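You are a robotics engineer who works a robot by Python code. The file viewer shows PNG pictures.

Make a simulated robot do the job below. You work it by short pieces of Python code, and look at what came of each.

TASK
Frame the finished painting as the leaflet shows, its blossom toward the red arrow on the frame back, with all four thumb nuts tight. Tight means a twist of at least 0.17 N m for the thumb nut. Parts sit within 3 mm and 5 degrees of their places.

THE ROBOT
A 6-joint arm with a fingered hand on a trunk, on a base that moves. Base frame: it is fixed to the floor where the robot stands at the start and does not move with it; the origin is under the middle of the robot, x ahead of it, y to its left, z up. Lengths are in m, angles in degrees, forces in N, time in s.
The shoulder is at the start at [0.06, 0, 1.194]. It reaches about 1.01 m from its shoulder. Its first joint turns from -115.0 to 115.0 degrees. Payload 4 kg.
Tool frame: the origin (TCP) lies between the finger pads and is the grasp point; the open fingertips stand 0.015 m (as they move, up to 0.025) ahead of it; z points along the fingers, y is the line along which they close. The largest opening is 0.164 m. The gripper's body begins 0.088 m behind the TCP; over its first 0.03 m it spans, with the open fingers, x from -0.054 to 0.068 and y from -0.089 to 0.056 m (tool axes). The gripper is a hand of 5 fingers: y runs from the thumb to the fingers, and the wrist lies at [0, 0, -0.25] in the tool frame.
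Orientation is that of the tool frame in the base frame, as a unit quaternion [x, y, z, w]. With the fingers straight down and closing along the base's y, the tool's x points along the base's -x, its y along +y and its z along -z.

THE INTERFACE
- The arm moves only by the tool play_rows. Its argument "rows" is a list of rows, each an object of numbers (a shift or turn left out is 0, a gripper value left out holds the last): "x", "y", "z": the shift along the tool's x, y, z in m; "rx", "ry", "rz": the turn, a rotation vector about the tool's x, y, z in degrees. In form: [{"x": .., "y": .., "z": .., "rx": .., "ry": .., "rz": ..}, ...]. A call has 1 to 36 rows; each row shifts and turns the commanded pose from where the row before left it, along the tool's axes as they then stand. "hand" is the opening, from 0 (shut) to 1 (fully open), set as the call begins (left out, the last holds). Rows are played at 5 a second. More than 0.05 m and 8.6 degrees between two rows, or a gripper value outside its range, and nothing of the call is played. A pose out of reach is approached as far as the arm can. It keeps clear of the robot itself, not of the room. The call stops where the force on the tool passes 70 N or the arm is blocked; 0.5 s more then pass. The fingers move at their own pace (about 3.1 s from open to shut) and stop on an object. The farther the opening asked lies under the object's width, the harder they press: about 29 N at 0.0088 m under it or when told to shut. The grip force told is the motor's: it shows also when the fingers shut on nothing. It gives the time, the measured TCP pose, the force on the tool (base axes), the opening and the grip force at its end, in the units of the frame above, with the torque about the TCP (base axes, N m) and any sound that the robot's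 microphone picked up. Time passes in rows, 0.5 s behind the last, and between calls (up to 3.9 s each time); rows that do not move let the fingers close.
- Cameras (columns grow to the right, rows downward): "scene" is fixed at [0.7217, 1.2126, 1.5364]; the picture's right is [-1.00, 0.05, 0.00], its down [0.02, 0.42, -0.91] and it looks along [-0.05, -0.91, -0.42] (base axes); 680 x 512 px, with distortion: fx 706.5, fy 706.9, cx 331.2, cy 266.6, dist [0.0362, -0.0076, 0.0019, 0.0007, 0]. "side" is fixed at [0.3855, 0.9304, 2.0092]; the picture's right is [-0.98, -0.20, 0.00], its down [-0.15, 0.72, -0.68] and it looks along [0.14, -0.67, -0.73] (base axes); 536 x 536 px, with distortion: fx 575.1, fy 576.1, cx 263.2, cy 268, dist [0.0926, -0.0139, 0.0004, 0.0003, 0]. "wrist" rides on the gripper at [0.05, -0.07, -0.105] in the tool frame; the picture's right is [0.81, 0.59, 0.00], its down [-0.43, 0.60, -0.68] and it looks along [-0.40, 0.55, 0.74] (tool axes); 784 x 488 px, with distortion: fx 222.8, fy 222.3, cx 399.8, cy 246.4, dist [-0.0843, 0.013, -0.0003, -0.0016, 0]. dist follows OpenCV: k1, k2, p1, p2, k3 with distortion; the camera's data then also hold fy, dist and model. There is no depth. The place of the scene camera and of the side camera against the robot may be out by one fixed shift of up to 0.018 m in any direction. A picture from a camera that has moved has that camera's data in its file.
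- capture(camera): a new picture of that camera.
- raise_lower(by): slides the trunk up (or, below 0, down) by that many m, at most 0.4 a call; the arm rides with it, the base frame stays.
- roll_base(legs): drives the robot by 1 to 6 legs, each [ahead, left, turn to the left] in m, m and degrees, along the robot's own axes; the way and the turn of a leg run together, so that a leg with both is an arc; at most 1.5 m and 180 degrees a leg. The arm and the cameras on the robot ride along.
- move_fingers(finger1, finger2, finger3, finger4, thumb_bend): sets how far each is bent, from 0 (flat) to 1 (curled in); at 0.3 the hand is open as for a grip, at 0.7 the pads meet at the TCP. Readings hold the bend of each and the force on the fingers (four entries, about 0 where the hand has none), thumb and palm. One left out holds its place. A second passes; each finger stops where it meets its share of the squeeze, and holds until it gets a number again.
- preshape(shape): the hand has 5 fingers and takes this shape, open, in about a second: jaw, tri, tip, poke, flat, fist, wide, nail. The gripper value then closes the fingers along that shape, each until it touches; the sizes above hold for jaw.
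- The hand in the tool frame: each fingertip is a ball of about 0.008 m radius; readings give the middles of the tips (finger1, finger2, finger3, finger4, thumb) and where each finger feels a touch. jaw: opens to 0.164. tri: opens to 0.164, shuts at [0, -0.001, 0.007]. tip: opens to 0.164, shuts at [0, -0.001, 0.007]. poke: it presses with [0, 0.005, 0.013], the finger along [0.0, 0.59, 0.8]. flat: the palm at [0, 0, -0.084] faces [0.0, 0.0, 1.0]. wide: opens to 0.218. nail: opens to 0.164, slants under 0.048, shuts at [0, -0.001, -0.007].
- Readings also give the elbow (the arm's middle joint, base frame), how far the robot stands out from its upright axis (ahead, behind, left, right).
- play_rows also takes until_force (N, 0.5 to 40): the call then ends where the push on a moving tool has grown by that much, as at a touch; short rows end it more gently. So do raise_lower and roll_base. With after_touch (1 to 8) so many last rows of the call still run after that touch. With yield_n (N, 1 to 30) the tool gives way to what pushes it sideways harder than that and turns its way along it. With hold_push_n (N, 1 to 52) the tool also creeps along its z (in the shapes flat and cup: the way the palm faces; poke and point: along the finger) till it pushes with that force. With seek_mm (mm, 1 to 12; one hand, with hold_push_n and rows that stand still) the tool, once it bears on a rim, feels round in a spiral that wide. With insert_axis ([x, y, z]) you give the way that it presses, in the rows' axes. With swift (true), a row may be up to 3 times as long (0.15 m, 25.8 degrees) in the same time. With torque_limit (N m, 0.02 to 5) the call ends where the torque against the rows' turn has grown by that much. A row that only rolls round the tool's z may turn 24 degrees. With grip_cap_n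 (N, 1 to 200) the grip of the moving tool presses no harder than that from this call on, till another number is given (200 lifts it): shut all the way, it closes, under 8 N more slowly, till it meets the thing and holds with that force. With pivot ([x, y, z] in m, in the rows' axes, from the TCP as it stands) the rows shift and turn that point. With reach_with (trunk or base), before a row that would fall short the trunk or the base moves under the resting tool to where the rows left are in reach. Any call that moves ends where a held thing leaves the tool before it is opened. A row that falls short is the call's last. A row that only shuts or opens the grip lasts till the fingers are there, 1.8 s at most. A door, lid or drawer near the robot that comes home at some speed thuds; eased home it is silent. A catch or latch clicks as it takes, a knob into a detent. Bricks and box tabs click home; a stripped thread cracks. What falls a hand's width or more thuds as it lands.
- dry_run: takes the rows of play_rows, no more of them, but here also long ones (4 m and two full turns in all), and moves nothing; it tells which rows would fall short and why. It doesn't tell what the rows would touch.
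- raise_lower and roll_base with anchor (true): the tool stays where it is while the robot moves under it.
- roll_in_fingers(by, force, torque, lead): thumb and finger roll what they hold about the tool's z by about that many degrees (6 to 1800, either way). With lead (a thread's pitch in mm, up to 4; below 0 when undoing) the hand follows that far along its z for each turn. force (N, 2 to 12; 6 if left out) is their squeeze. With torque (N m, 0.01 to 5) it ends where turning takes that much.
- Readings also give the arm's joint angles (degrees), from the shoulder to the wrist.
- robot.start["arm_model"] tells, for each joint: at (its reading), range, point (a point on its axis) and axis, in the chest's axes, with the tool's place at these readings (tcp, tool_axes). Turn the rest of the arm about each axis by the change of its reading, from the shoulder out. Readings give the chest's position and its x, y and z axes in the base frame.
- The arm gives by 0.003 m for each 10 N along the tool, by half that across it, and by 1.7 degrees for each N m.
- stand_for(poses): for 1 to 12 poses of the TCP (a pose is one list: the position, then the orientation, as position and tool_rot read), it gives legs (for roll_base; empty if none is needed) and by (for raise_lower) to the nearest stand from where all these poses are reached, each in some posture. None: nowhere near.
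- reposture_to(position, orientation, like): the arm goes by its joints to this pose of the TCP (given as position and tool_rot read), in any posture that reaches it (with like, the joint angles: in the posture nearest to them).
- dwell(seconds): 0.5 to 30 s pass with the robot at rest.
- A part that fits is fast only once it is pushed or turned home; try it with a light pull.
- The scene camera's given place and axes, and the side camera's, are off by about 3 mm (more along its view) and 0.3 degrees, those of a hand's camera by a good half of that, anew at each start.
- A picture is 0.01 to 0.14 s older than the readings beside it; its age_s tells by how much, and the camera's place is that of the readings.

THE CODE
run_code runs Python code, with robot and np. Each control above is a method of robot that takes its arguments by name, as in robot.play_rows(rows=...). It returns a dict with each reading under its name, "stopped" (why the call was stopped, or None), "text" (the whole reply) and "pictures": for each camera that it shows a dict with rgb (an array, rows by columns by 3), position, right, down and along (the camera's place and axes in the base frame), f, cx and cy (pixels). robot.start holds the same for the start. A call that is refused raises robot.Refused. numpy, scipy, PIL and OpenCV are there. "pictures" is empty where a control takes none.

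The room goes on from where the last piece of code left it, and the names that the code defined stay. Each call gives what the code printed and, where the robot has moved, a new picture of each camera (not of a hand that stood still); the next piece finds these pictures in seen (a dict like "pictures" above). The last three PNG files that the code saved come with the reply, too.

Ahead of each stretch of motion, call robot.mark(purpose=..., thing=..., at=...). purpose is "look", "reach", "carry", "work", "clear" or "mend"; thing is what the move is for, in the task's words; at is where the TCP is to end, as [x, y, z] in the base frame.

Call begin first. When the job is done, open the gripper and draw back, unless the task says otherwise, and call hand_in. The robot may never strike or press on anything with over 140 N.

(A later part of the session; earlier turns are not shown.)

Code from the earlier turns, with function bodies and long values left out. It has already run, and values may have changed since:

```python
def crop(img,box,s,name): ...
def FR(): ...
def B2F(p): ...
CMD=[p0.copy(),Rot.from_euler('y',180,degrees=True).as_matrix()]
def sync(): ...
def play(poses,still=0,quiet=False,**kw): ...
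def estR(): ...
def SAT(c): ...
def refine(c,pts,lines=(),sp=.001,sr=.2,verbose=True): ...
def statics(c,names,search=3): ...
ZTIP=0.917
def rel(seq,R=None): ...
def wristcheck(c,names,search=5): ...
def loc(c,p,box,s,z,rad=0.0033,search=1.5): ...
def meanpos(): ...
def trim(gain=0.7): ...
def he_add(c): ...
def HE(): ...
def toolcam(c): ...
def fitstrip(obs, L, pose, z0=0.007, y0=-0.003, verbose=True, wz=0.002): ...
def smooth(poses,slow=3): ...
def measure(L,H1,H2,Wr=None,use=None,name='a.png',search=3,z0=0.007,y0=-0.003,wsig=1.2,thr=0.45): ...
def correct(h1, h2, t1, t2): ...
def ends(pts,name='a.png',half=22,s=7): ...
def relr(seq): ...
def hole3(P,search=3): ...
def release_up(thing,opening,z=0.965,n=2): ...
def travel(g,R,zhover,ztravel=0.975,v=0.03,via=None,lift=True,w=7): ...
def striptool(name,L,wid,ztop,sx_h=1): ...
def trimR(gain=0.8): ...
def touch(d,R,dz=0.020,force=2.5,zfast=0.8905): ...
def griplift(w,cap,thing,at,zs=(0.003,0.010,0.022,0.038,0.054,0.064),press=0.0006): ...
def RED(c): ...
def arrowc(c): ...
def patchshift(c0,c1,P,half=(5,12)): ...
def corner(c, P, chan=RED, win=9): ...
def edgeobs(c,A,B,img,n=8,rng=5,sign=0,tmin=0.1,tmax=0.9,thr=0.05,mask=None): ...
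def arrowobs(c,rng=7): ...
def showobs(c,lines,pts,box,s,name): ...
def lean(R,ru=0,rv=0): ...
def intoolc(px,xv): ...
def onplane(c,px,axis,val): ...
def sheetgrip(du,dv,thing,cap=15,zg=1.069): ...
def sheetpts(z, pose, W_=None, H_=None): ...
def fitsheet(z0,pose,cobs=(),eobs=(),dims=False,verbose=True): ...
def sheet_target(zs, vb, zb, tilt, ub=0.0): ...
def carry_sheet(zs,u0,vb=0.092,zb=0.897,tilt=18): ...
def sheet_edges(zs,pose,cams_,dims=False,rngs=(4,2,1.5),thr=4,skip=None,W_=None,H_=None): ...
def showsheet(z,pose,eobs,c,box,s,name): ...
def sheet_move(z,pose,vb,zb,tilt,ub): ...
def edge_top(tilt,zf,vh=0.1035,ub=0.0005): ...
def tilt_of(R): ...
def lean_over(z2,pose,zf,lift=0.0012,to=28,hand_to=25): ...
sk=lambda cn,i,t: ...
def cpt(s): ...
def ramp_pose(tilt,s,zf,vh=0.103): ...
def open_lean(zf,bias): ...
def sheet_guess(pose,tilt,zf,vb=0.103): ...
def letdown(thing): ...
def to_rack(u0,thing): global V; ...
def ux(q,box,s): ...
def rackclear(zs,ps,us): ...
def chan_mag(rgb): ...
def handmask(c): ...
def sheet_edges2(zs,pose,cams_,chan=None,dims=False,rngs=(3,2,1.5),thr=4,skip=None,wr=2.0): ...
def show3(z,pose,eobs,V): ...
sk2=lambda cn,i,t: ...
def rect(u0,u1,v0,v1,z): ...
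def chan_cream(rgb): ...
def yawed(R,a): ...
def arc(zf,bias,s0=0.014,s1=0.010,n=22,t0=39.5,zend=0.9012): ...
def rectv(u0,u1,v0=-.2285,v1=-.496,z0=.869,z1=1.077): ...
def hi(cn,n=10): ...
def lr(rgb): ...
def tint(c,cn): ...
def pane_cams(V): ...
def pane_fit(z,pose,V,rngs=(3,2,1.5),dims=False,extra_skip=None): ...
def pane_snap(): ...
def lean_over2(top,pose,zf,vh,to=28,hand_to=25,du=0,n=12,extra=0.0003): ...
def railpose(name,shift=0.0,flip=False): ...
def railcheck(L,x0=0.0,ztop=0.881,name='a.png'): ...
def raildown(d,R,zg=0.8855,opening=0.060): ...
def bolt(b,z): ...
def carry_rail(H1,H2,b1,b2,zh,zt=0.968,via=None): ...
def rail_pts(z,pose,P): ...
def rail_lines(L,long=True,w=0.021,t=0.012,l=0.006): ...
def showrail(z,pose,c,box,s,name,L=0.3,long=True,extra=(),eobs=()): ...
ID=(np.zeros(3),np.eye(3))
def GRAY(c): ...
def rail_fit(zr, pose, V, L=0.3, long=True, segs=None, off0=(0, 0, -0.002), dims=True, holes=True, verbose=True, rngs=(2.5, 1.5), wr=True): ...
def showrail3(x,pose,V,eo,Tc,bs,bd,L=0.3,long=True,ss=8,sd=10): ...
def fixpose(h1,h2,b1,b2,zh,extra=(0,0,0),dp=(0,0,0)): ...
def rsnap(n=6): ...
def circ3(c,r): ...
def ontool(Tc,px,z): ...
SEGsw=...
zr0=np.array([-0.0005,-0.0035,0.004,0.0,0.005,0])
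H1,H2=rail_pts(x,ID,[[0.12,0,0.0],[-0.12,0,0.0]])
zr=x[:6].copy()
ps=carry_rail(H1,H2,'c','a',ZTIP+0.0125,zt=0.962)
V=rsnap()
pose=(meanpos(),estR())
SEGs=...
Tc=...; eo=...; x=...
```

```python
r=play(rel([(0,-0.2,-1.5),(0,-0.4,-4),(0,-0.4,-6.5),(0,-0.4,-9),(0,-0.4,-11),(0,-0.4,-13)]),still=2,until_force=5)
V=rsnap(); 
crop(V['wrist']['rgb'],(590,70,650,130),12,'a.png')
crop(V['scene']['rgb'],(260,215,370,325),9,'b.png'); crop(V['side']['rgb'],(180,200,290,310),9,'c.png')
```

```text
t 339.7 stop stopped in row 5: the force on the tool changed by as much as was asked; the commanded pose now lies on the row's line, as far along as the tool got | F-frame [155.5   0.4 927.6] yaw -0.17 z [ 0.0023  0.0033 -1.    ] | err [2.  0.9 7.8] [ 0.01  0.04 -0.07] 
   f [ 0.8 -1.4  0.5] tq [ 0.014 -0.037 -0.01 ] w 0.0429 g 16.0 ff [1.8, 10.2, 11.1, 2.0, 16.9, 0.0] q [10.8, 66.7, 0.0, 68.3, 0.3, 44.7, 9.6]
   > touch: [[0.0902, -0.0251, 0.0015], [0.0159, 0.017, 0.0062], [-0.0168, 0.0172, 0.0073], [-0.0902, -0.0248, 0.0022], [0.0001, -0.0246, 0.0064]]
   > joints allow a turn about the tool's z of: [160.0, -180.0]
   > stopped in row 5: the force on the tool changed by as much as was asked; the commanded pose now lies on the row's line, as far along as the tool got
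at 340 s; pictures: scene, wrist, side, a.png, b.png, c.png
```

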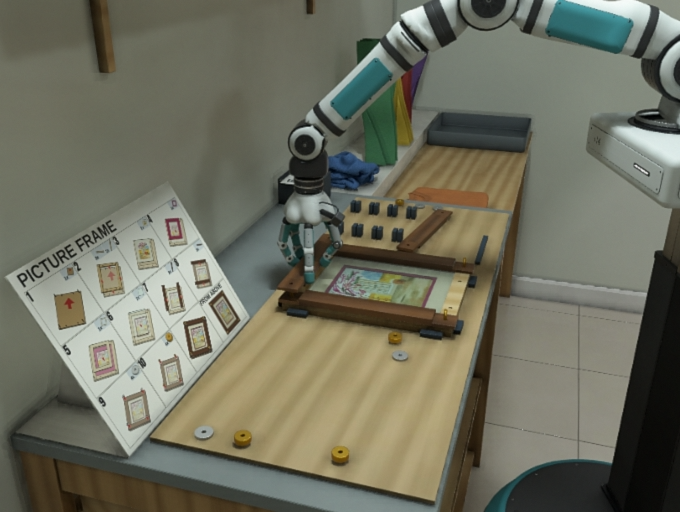

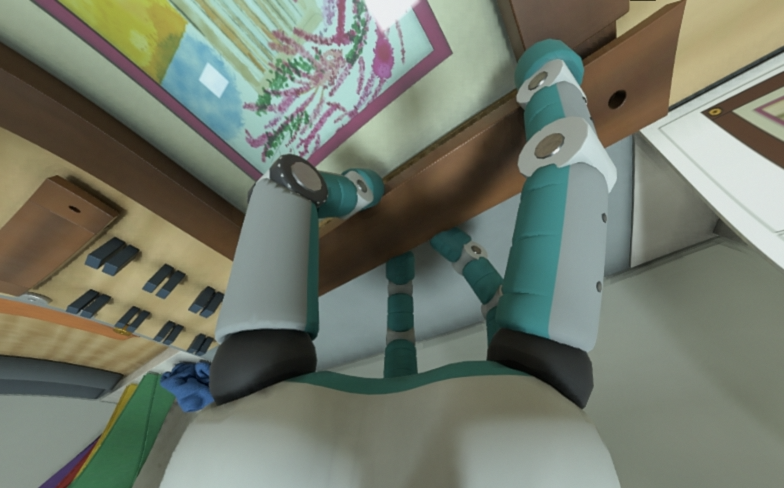

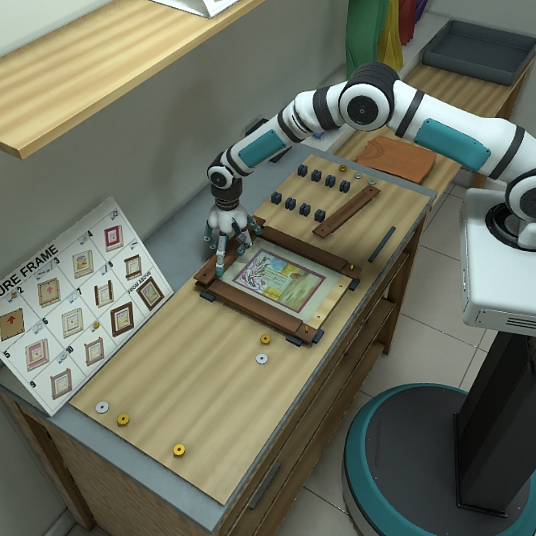

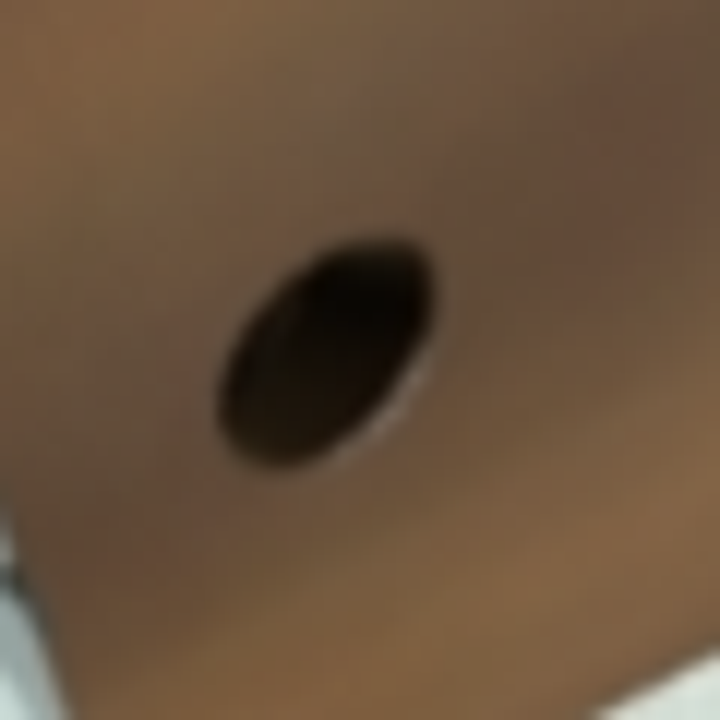

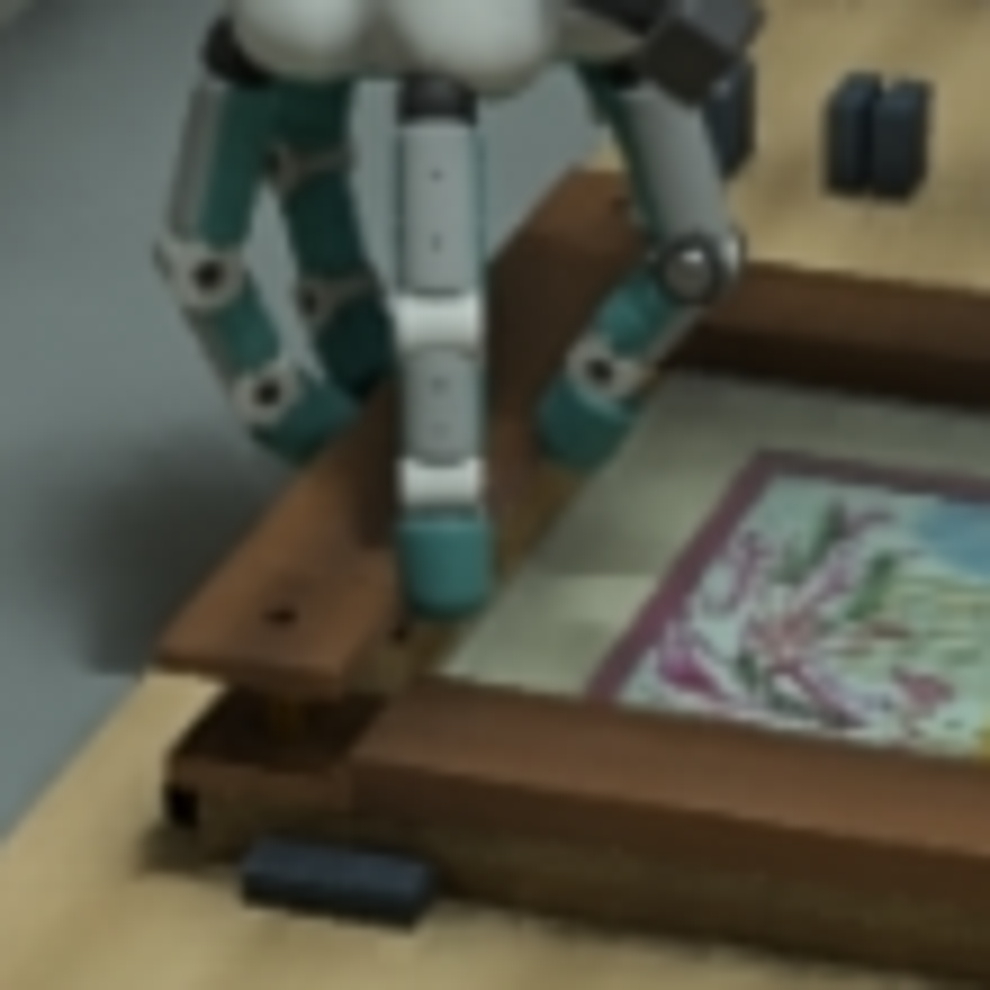

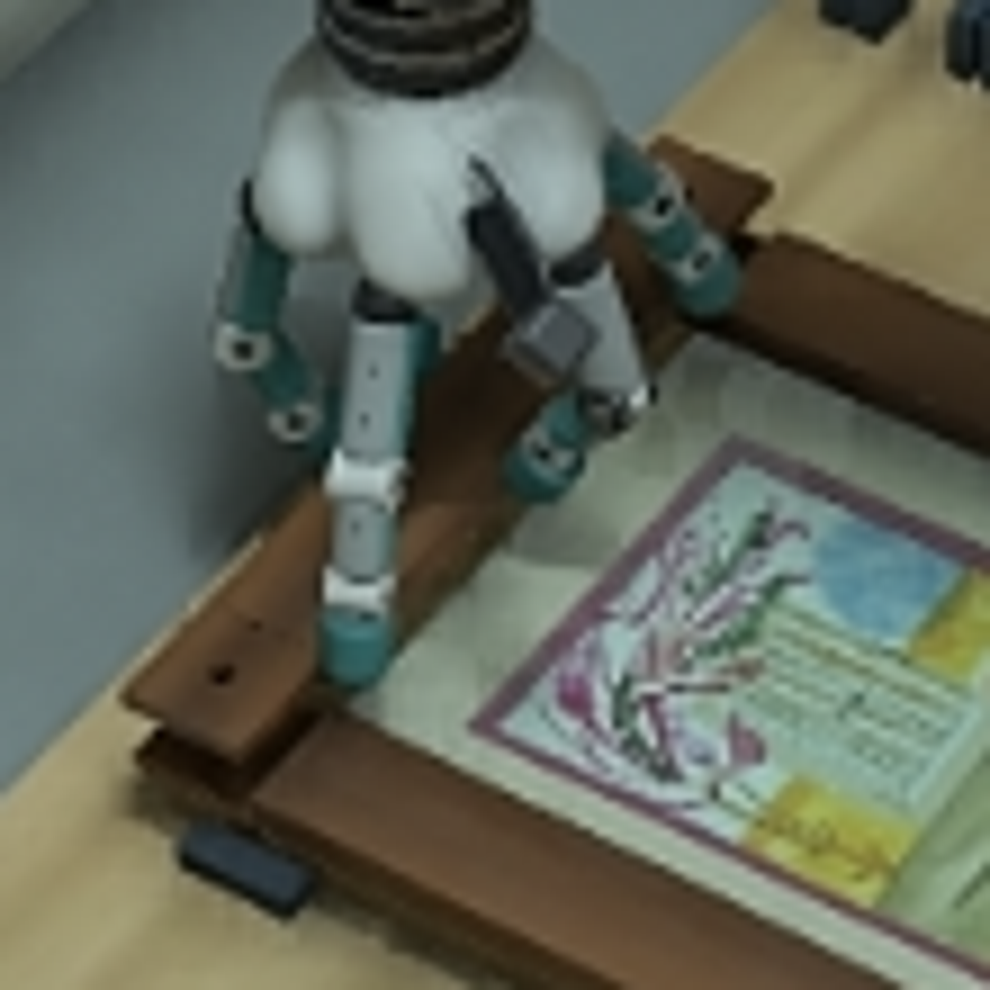

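```python
he_add(V['wrist']); pose=(meanpos(),estR()); CMD[0]=meanpos(); CMD[1]=estR(); print(np.round(B2F(pose[0])*1000,1))
x,h1,h2,eo,Tc=rail_fit(zr,pose,V,L=0.24,long=False,segs=SEGs,holes=[('wrist','h1'),('scene','h1'),('side','h1')],off0=(0,0,-0.001))
showrail3(x,pose,V,eo,Tc,(260,215,370,325),(180,200,290,310),0.24,False,ss=9,sd=9)
```

```text
[155.1   0.3 926.9]
in hand [ 0.3 -4.1  4.4] [ 0.12 -0.12 -0.01] off [-0.6 -0.5  0.2] dims [21. 12.  6.] rms 0.86 holes res [ 0.2 -0.1 -0.3  0.5 -0.2 -0.2]
holes [150.6 120.1 922.8] [ 150.1 -119.9  922.5]
at 340 s; pictures: a.png, b.png, c.png
```

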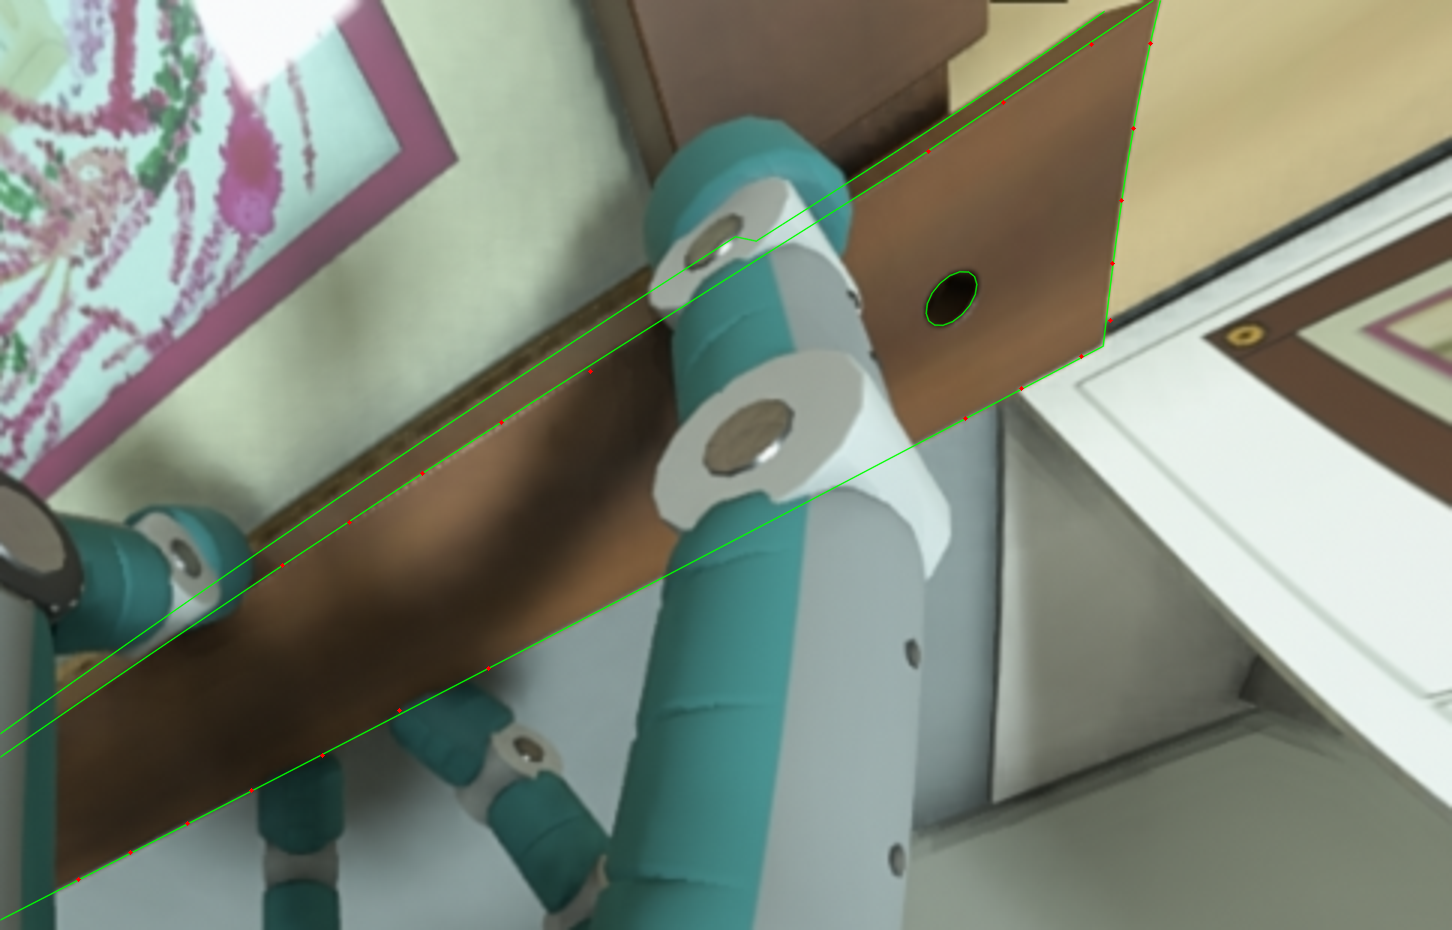

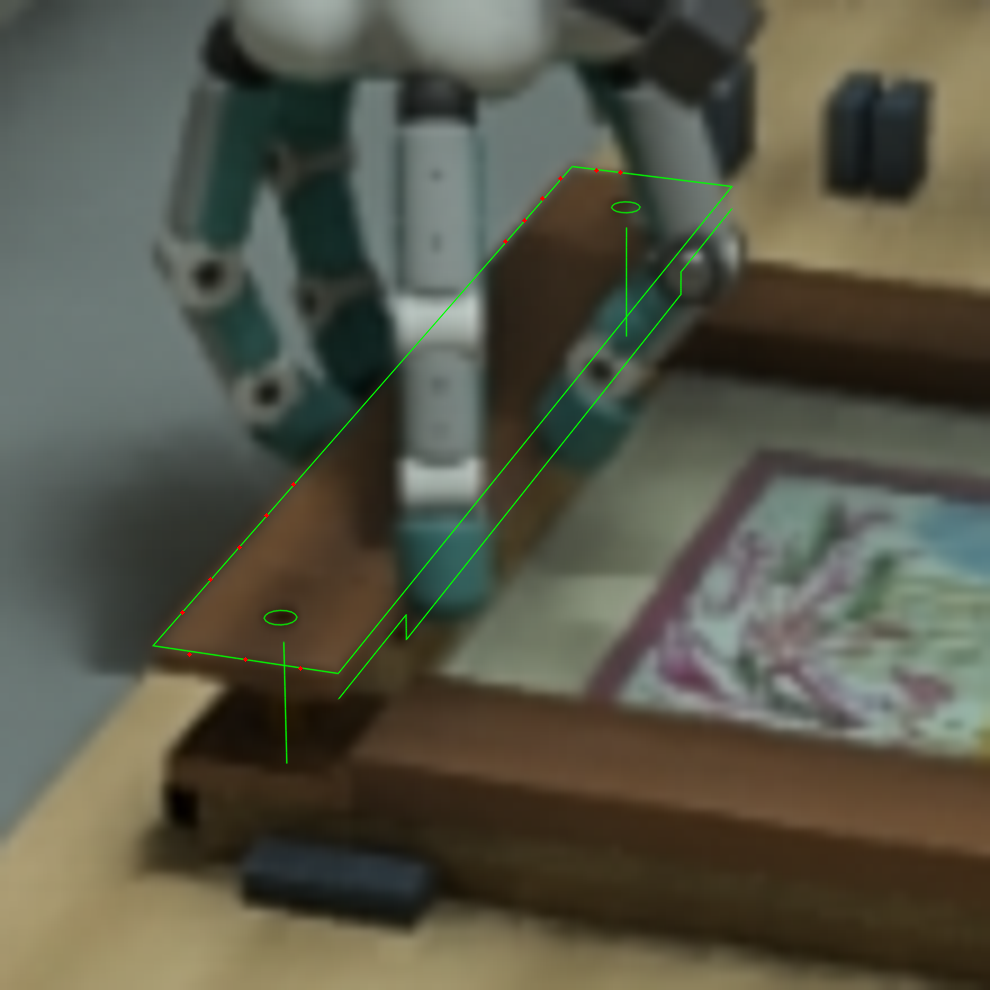

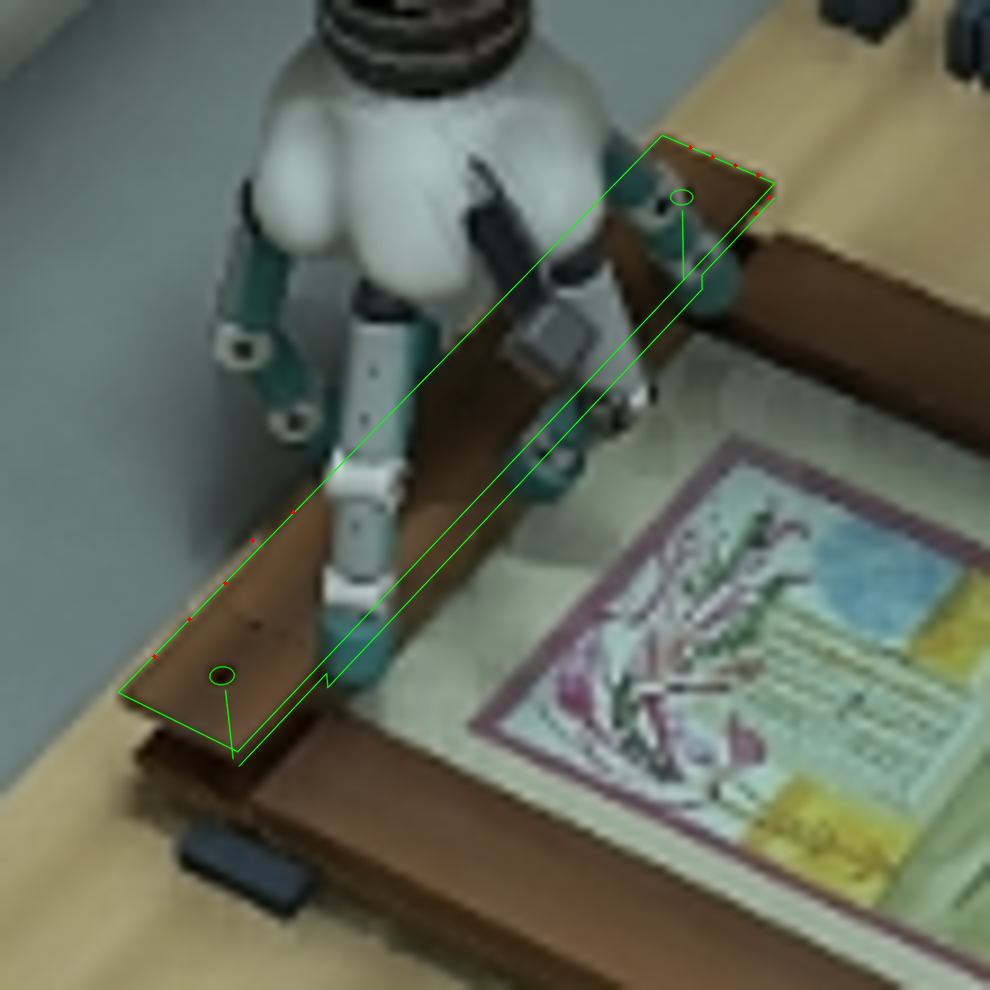

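```python
r=play(rel([(-0.3,-0.1,0),(-0.6,-0.2,0),(-0.9,-0.3,0),(-1.1,-0.3,0)]),still=4,hold_push_n=2); sync()
V=rsnap(); he_add(V['wrist']); pose=(meanpos(),estR()); CMD[0]=meanpos(); CMD[1]=estR()
x,h1,h2,eo,Tc=rail_fit(zr,pose,V,L=0.24,long=False,segs=SEGs,holes=[('scene','h1'),('side','h1')],off0=(0,0,-0.001))
crop(V['wrist']['rgb'],(590,70,650,130),12,'a.png')
crop(V['scene']['rgb'],(260,215,370,325),9,'b.png'); crop(V['side']['rgb'],(180,200,290,310),9,'c.png')
```

```text
t 341.5 stop None | F-frame [153.3  -0.4 927.1] yaw -0.17 z [ 0.0023  0.0033 -1.    ] | err [-0.6 -0.4  0.2] [-0.02  0.   -0.06] 
   f [ 0.5 -1.1  0.7] tq [-0.008  0.05   0.01 ] w 0.0429 g 16.0 ff [1.8, 10.3, 11.2, 2.2, 17.1, 0.0] q [10.8, 66.7, 0.0, 68.5, 0.3, 44.6, 9.5]
   > mean force: [-0.08, -1.26, 1.14]
   > touch: [[0.0902, -0.0255, 0.0023], [0.0161, 0.0167, 0.0062], [-0.0169, 0.017, 0.0067], [-0.0905, -0.0255, 0.0022], [0.0009, -0.0255, 0.0065]]
   > joints allow a turn about the tool's z of: [160.0, -180.0]
in hand [ 0.2 -4.1  4.5] [ 0.45 -0.09  0.02] off [ 0.6 -0.7  0.4] dims [21.1 12.   6. ] rms 0.7 holes res [ 0.6  0.7 -0.2  2.3]
holes [150.  119.3 922.3] [ 149.7 -120.7  921.9]
at 342 s; pictures: scene, wrist, side, a.png, b.png, c.png
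```

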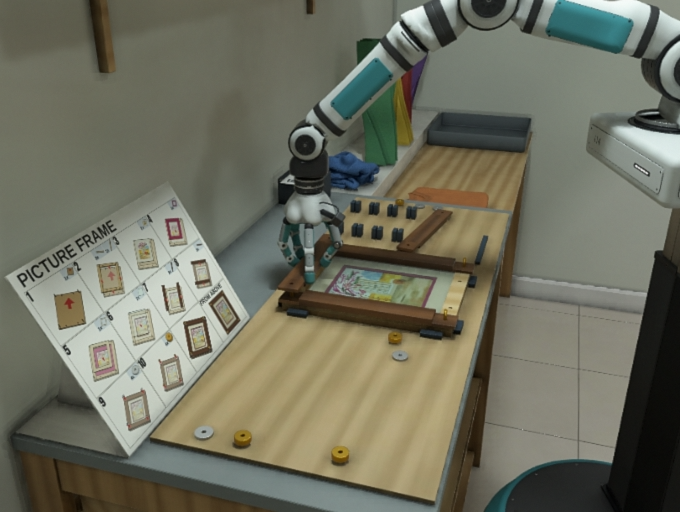

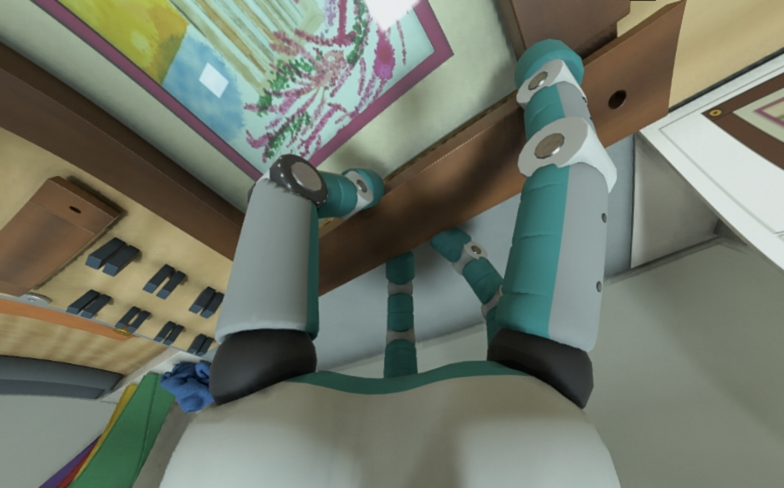

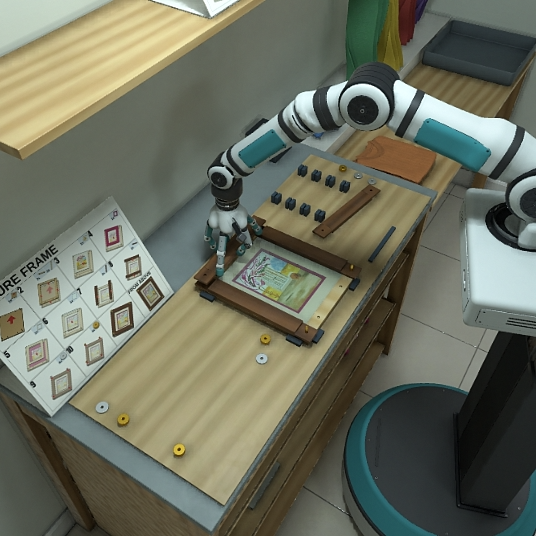

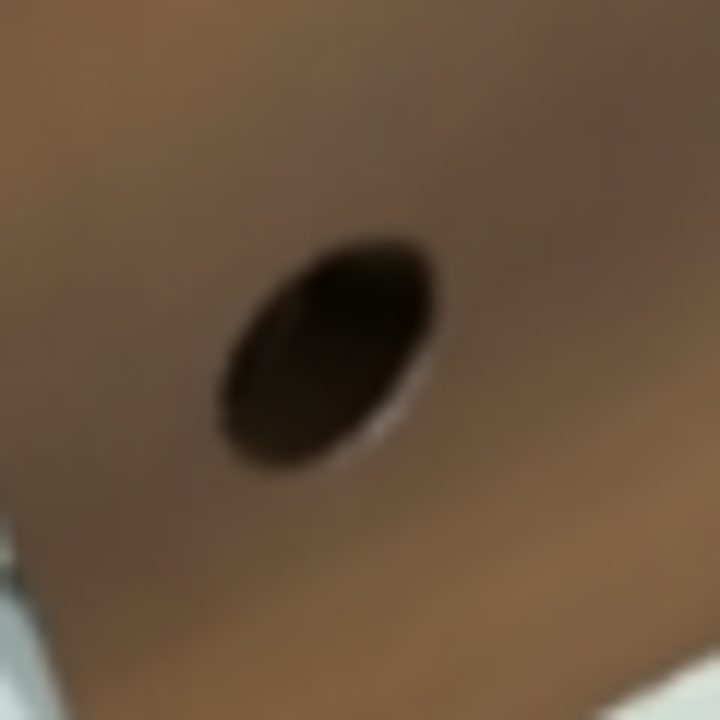

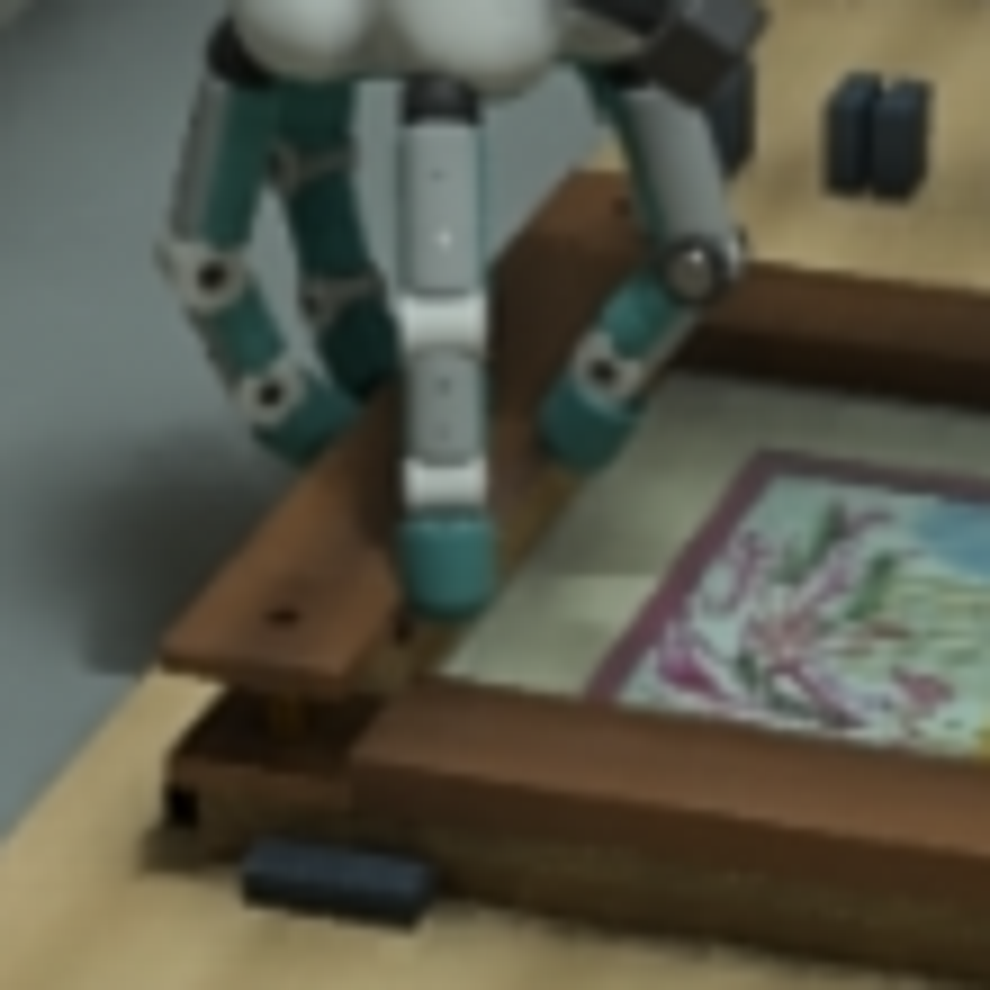

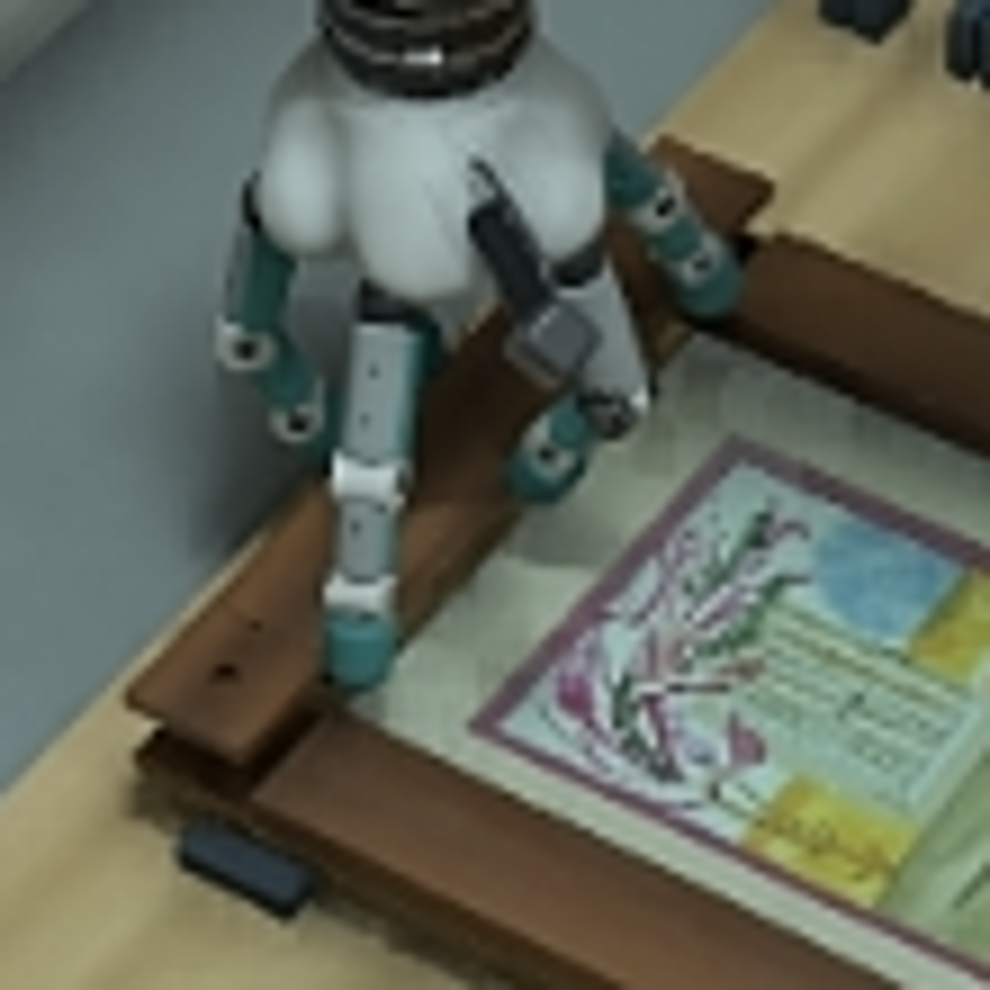

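```python
r=play(rel([(0.05*i,-0.25*i,0) for i in range(1,6)]),still=5,hold_push_n=2); sync()
V=rsnap(); he_add(V['wrist']); pose=(meanpos(),estR()); CMD[0]=meanpos(); CMD[1]=estR()
x,h1,h2,eo,Tc=rail_fit(zr,pose,V,L=0.24,long=False,segs=SEGs,holes=[('scene','h1')],off0=(0,0,-0.001))
crop(V['wrist']['rgb'],(590,70,650,130),12,'a.png')
crop(V['scene']['rgb'],(260,215,370,325),9,'b.png'); crop(V['side']['rgb'],(180,200,290,310),9,'c.png')
```

```text
t 344.0 stop None | F-frame [154.   -0.8 922.4] yaw -0.17 z [ 0.0051  0.0038 -1.    ] | err [ 0.5  0.6 -3.8] [ 0.02 -0.2  -0.11] 
   f [ 0.4 -0.9 -0.9] tq [-0.037 -0.014  0.   ] w 0.0429 g 16.2 ff [1.9, 10.2, 11.0, 2.2, 17.0, 0.1] q [10.9, 67.1, 0.0, 68.3, 0.3, 44.3, 9.5]
   > mean force: [-0.23, -0.46, -0.96]
   > touch: [[0.0898, -0.0245, 0.0017], [0.0164, 0.0171, 0.0063], [-0.0176, 0.0169, 0.0072], [-0.0903, -0.025, 0.0017], [-0.0001, -0.0248, 0.0059]]
   > joints allow a turn about the tool's z of: [160.0, -180.0]
in hand [-0.  -4.   4.5] [ 0.22 -0.    0.02] off [ 0.2 -0.3  0.4] dims [21.2 12.   6. ] rms 0.74 holes res [0.2 0.4]
holes [150.3 118.9 918.4] [ 149.8 -121.1  917.5]
at 344 s; pictures: scene, wrist, side, a.png, b.png, c.png
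```

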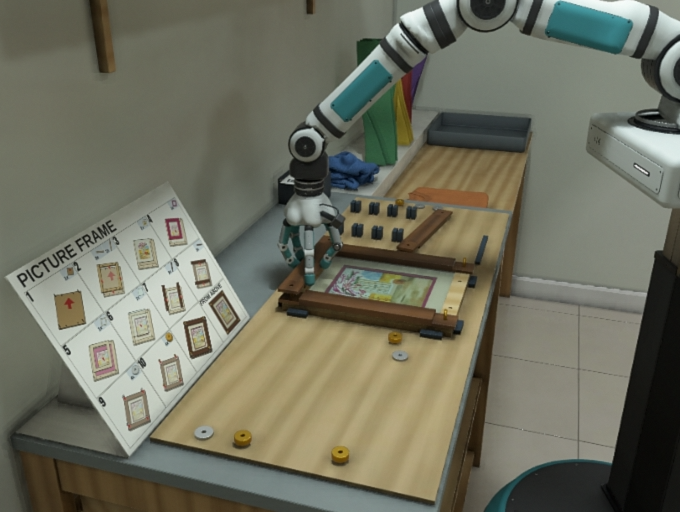

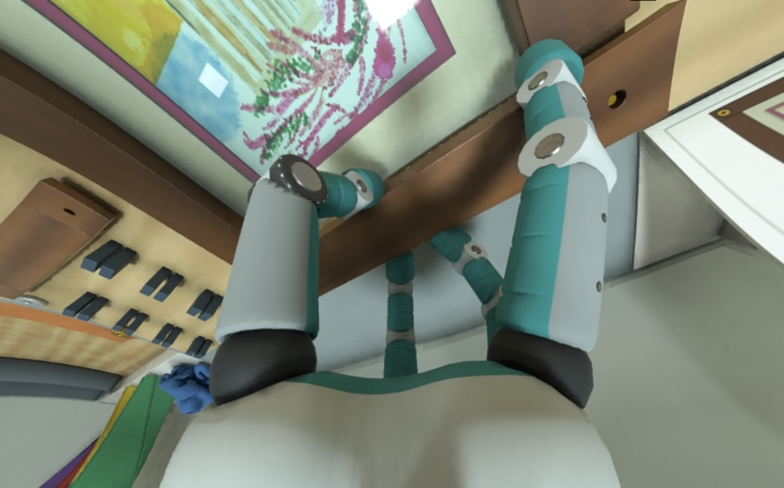

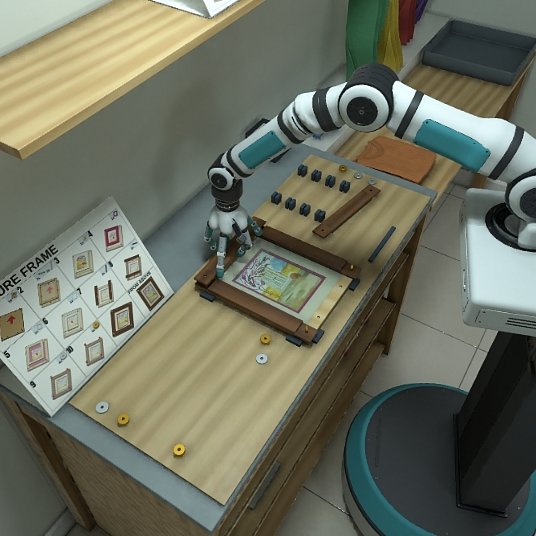

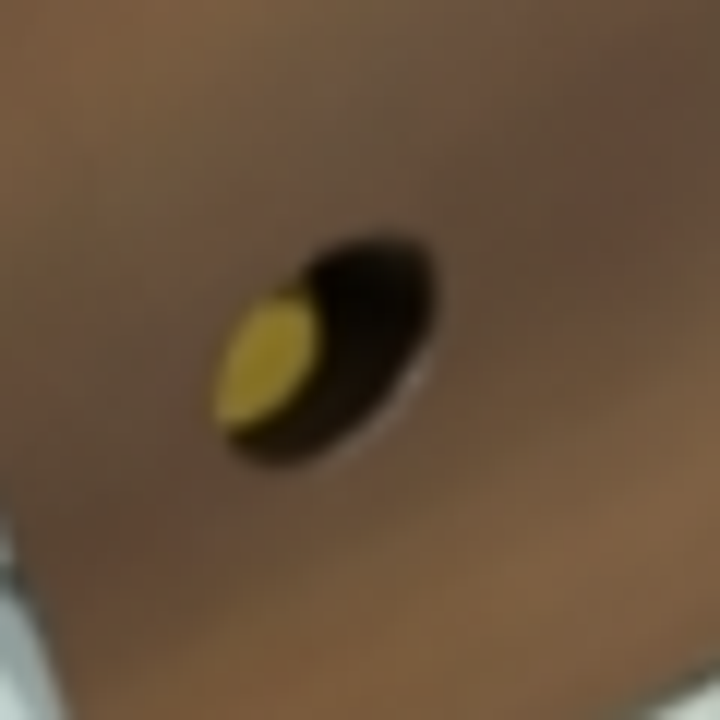

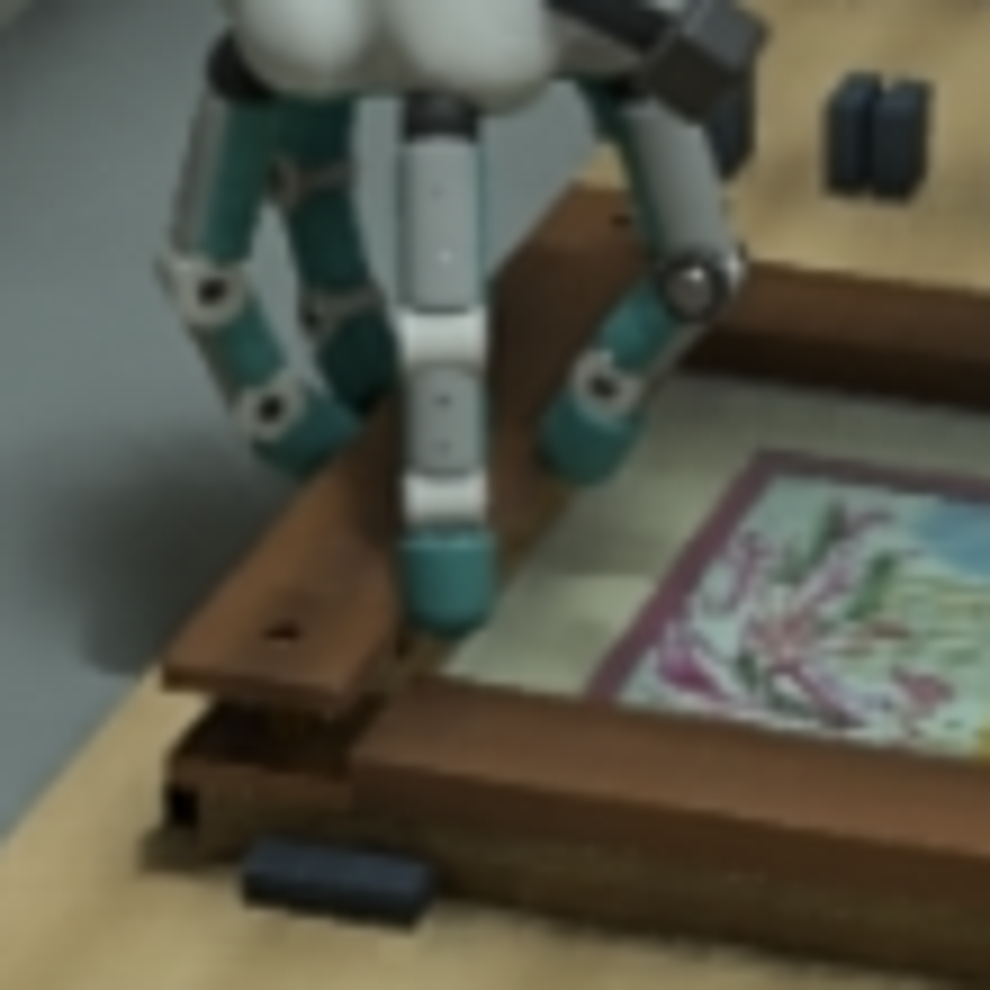

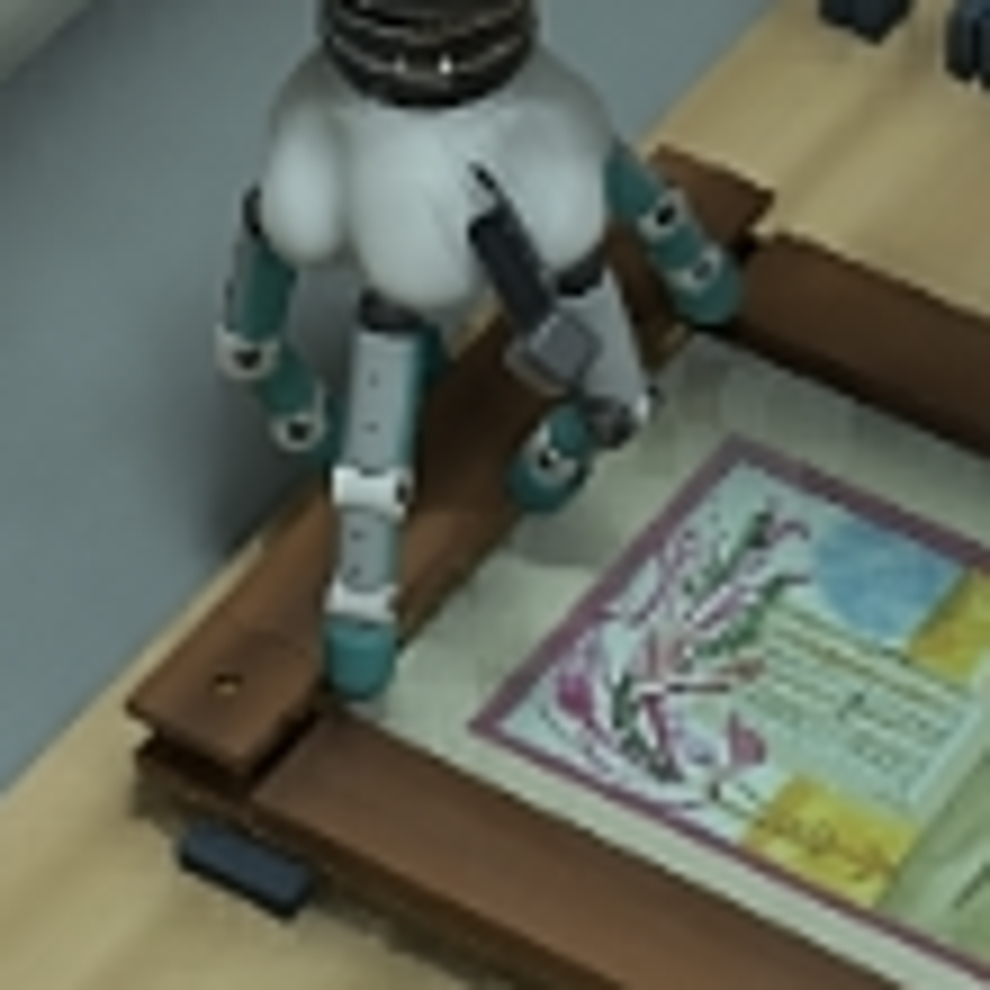

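```python
r=play(rel([(-0.2,-0.3,-z) for z in (1.5,3.5,5.5,7,8.5,10,12,14,15.5,17,18.5,20,21.5)]),until_force=5)
V=rsnap(); he_add(V['wrist']); pose=(meanpos(),estR()); CMD[0]=meanpos(); CMD[1]=estR()
x,h1,h2,eo,Tc=rail_fit(zr,pose,V,L=0.24,long=False,segs=SEGs,holes=[],off0=(0,0,-0.001))
crop(V['wrist']['rgb'],(560,20,740,160),6,'a.png')
crop(V['scene']['rgb'],(260,215,370,325),9,'b.png'); crop(V['side']['rgb'],(180,200,290,310),9,'c.png')
```

```text
t 345.9 stop stopped in row 7: the force on the tool changed by as much as was asked; the commanded pose now lies on the row's line, as far along as the tool got | F-frame [154.   -1.7 917. ] yaw -0.17 z [ 0.0023  0.0033 -1.    ] | err [ 0.3 -0.6 16.5] [-0.02  0.08 -0.06] 
   f [ 0.7 -0.6  1.2] tq [0. 0. 0.] w 0.043 g 16.6 ff [2.0, 10.3, 10.6, 2.0, 17.0, 0.0] q [10.9, 68.0, 0.0, 67.7, 0.2, 44.1, 9.5]
   > touch: [[0.09, -0.0256, 0.0018], [0.0165, 0.0164, 0.0058], [-0.0169, 0.0173, 0.0075], [-0.0903, -0.0247, 0.0015], [-0.0007, -0.0245, 0.0062]]
   > joints allow a turn about the tool's z of: [160.0, -180.0]
   > stopped in row 7: the force on the tool changed by as much as was asked; the commanded pose now lies on the row's line, as far along as the tool got
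in hand [ 0.8 -3.9  4.8] [ 0.29 -0.13 -0.05] off [-0.   0.   0.7] dims [21.1 12.   6. ] rms 0.84 holes res []
holes [149.9 119.3 911.8] [ 149.8 -120.7  911.7]
at 346 s; pictures: scene, wrist, side, a.png, b.png, c.png
```

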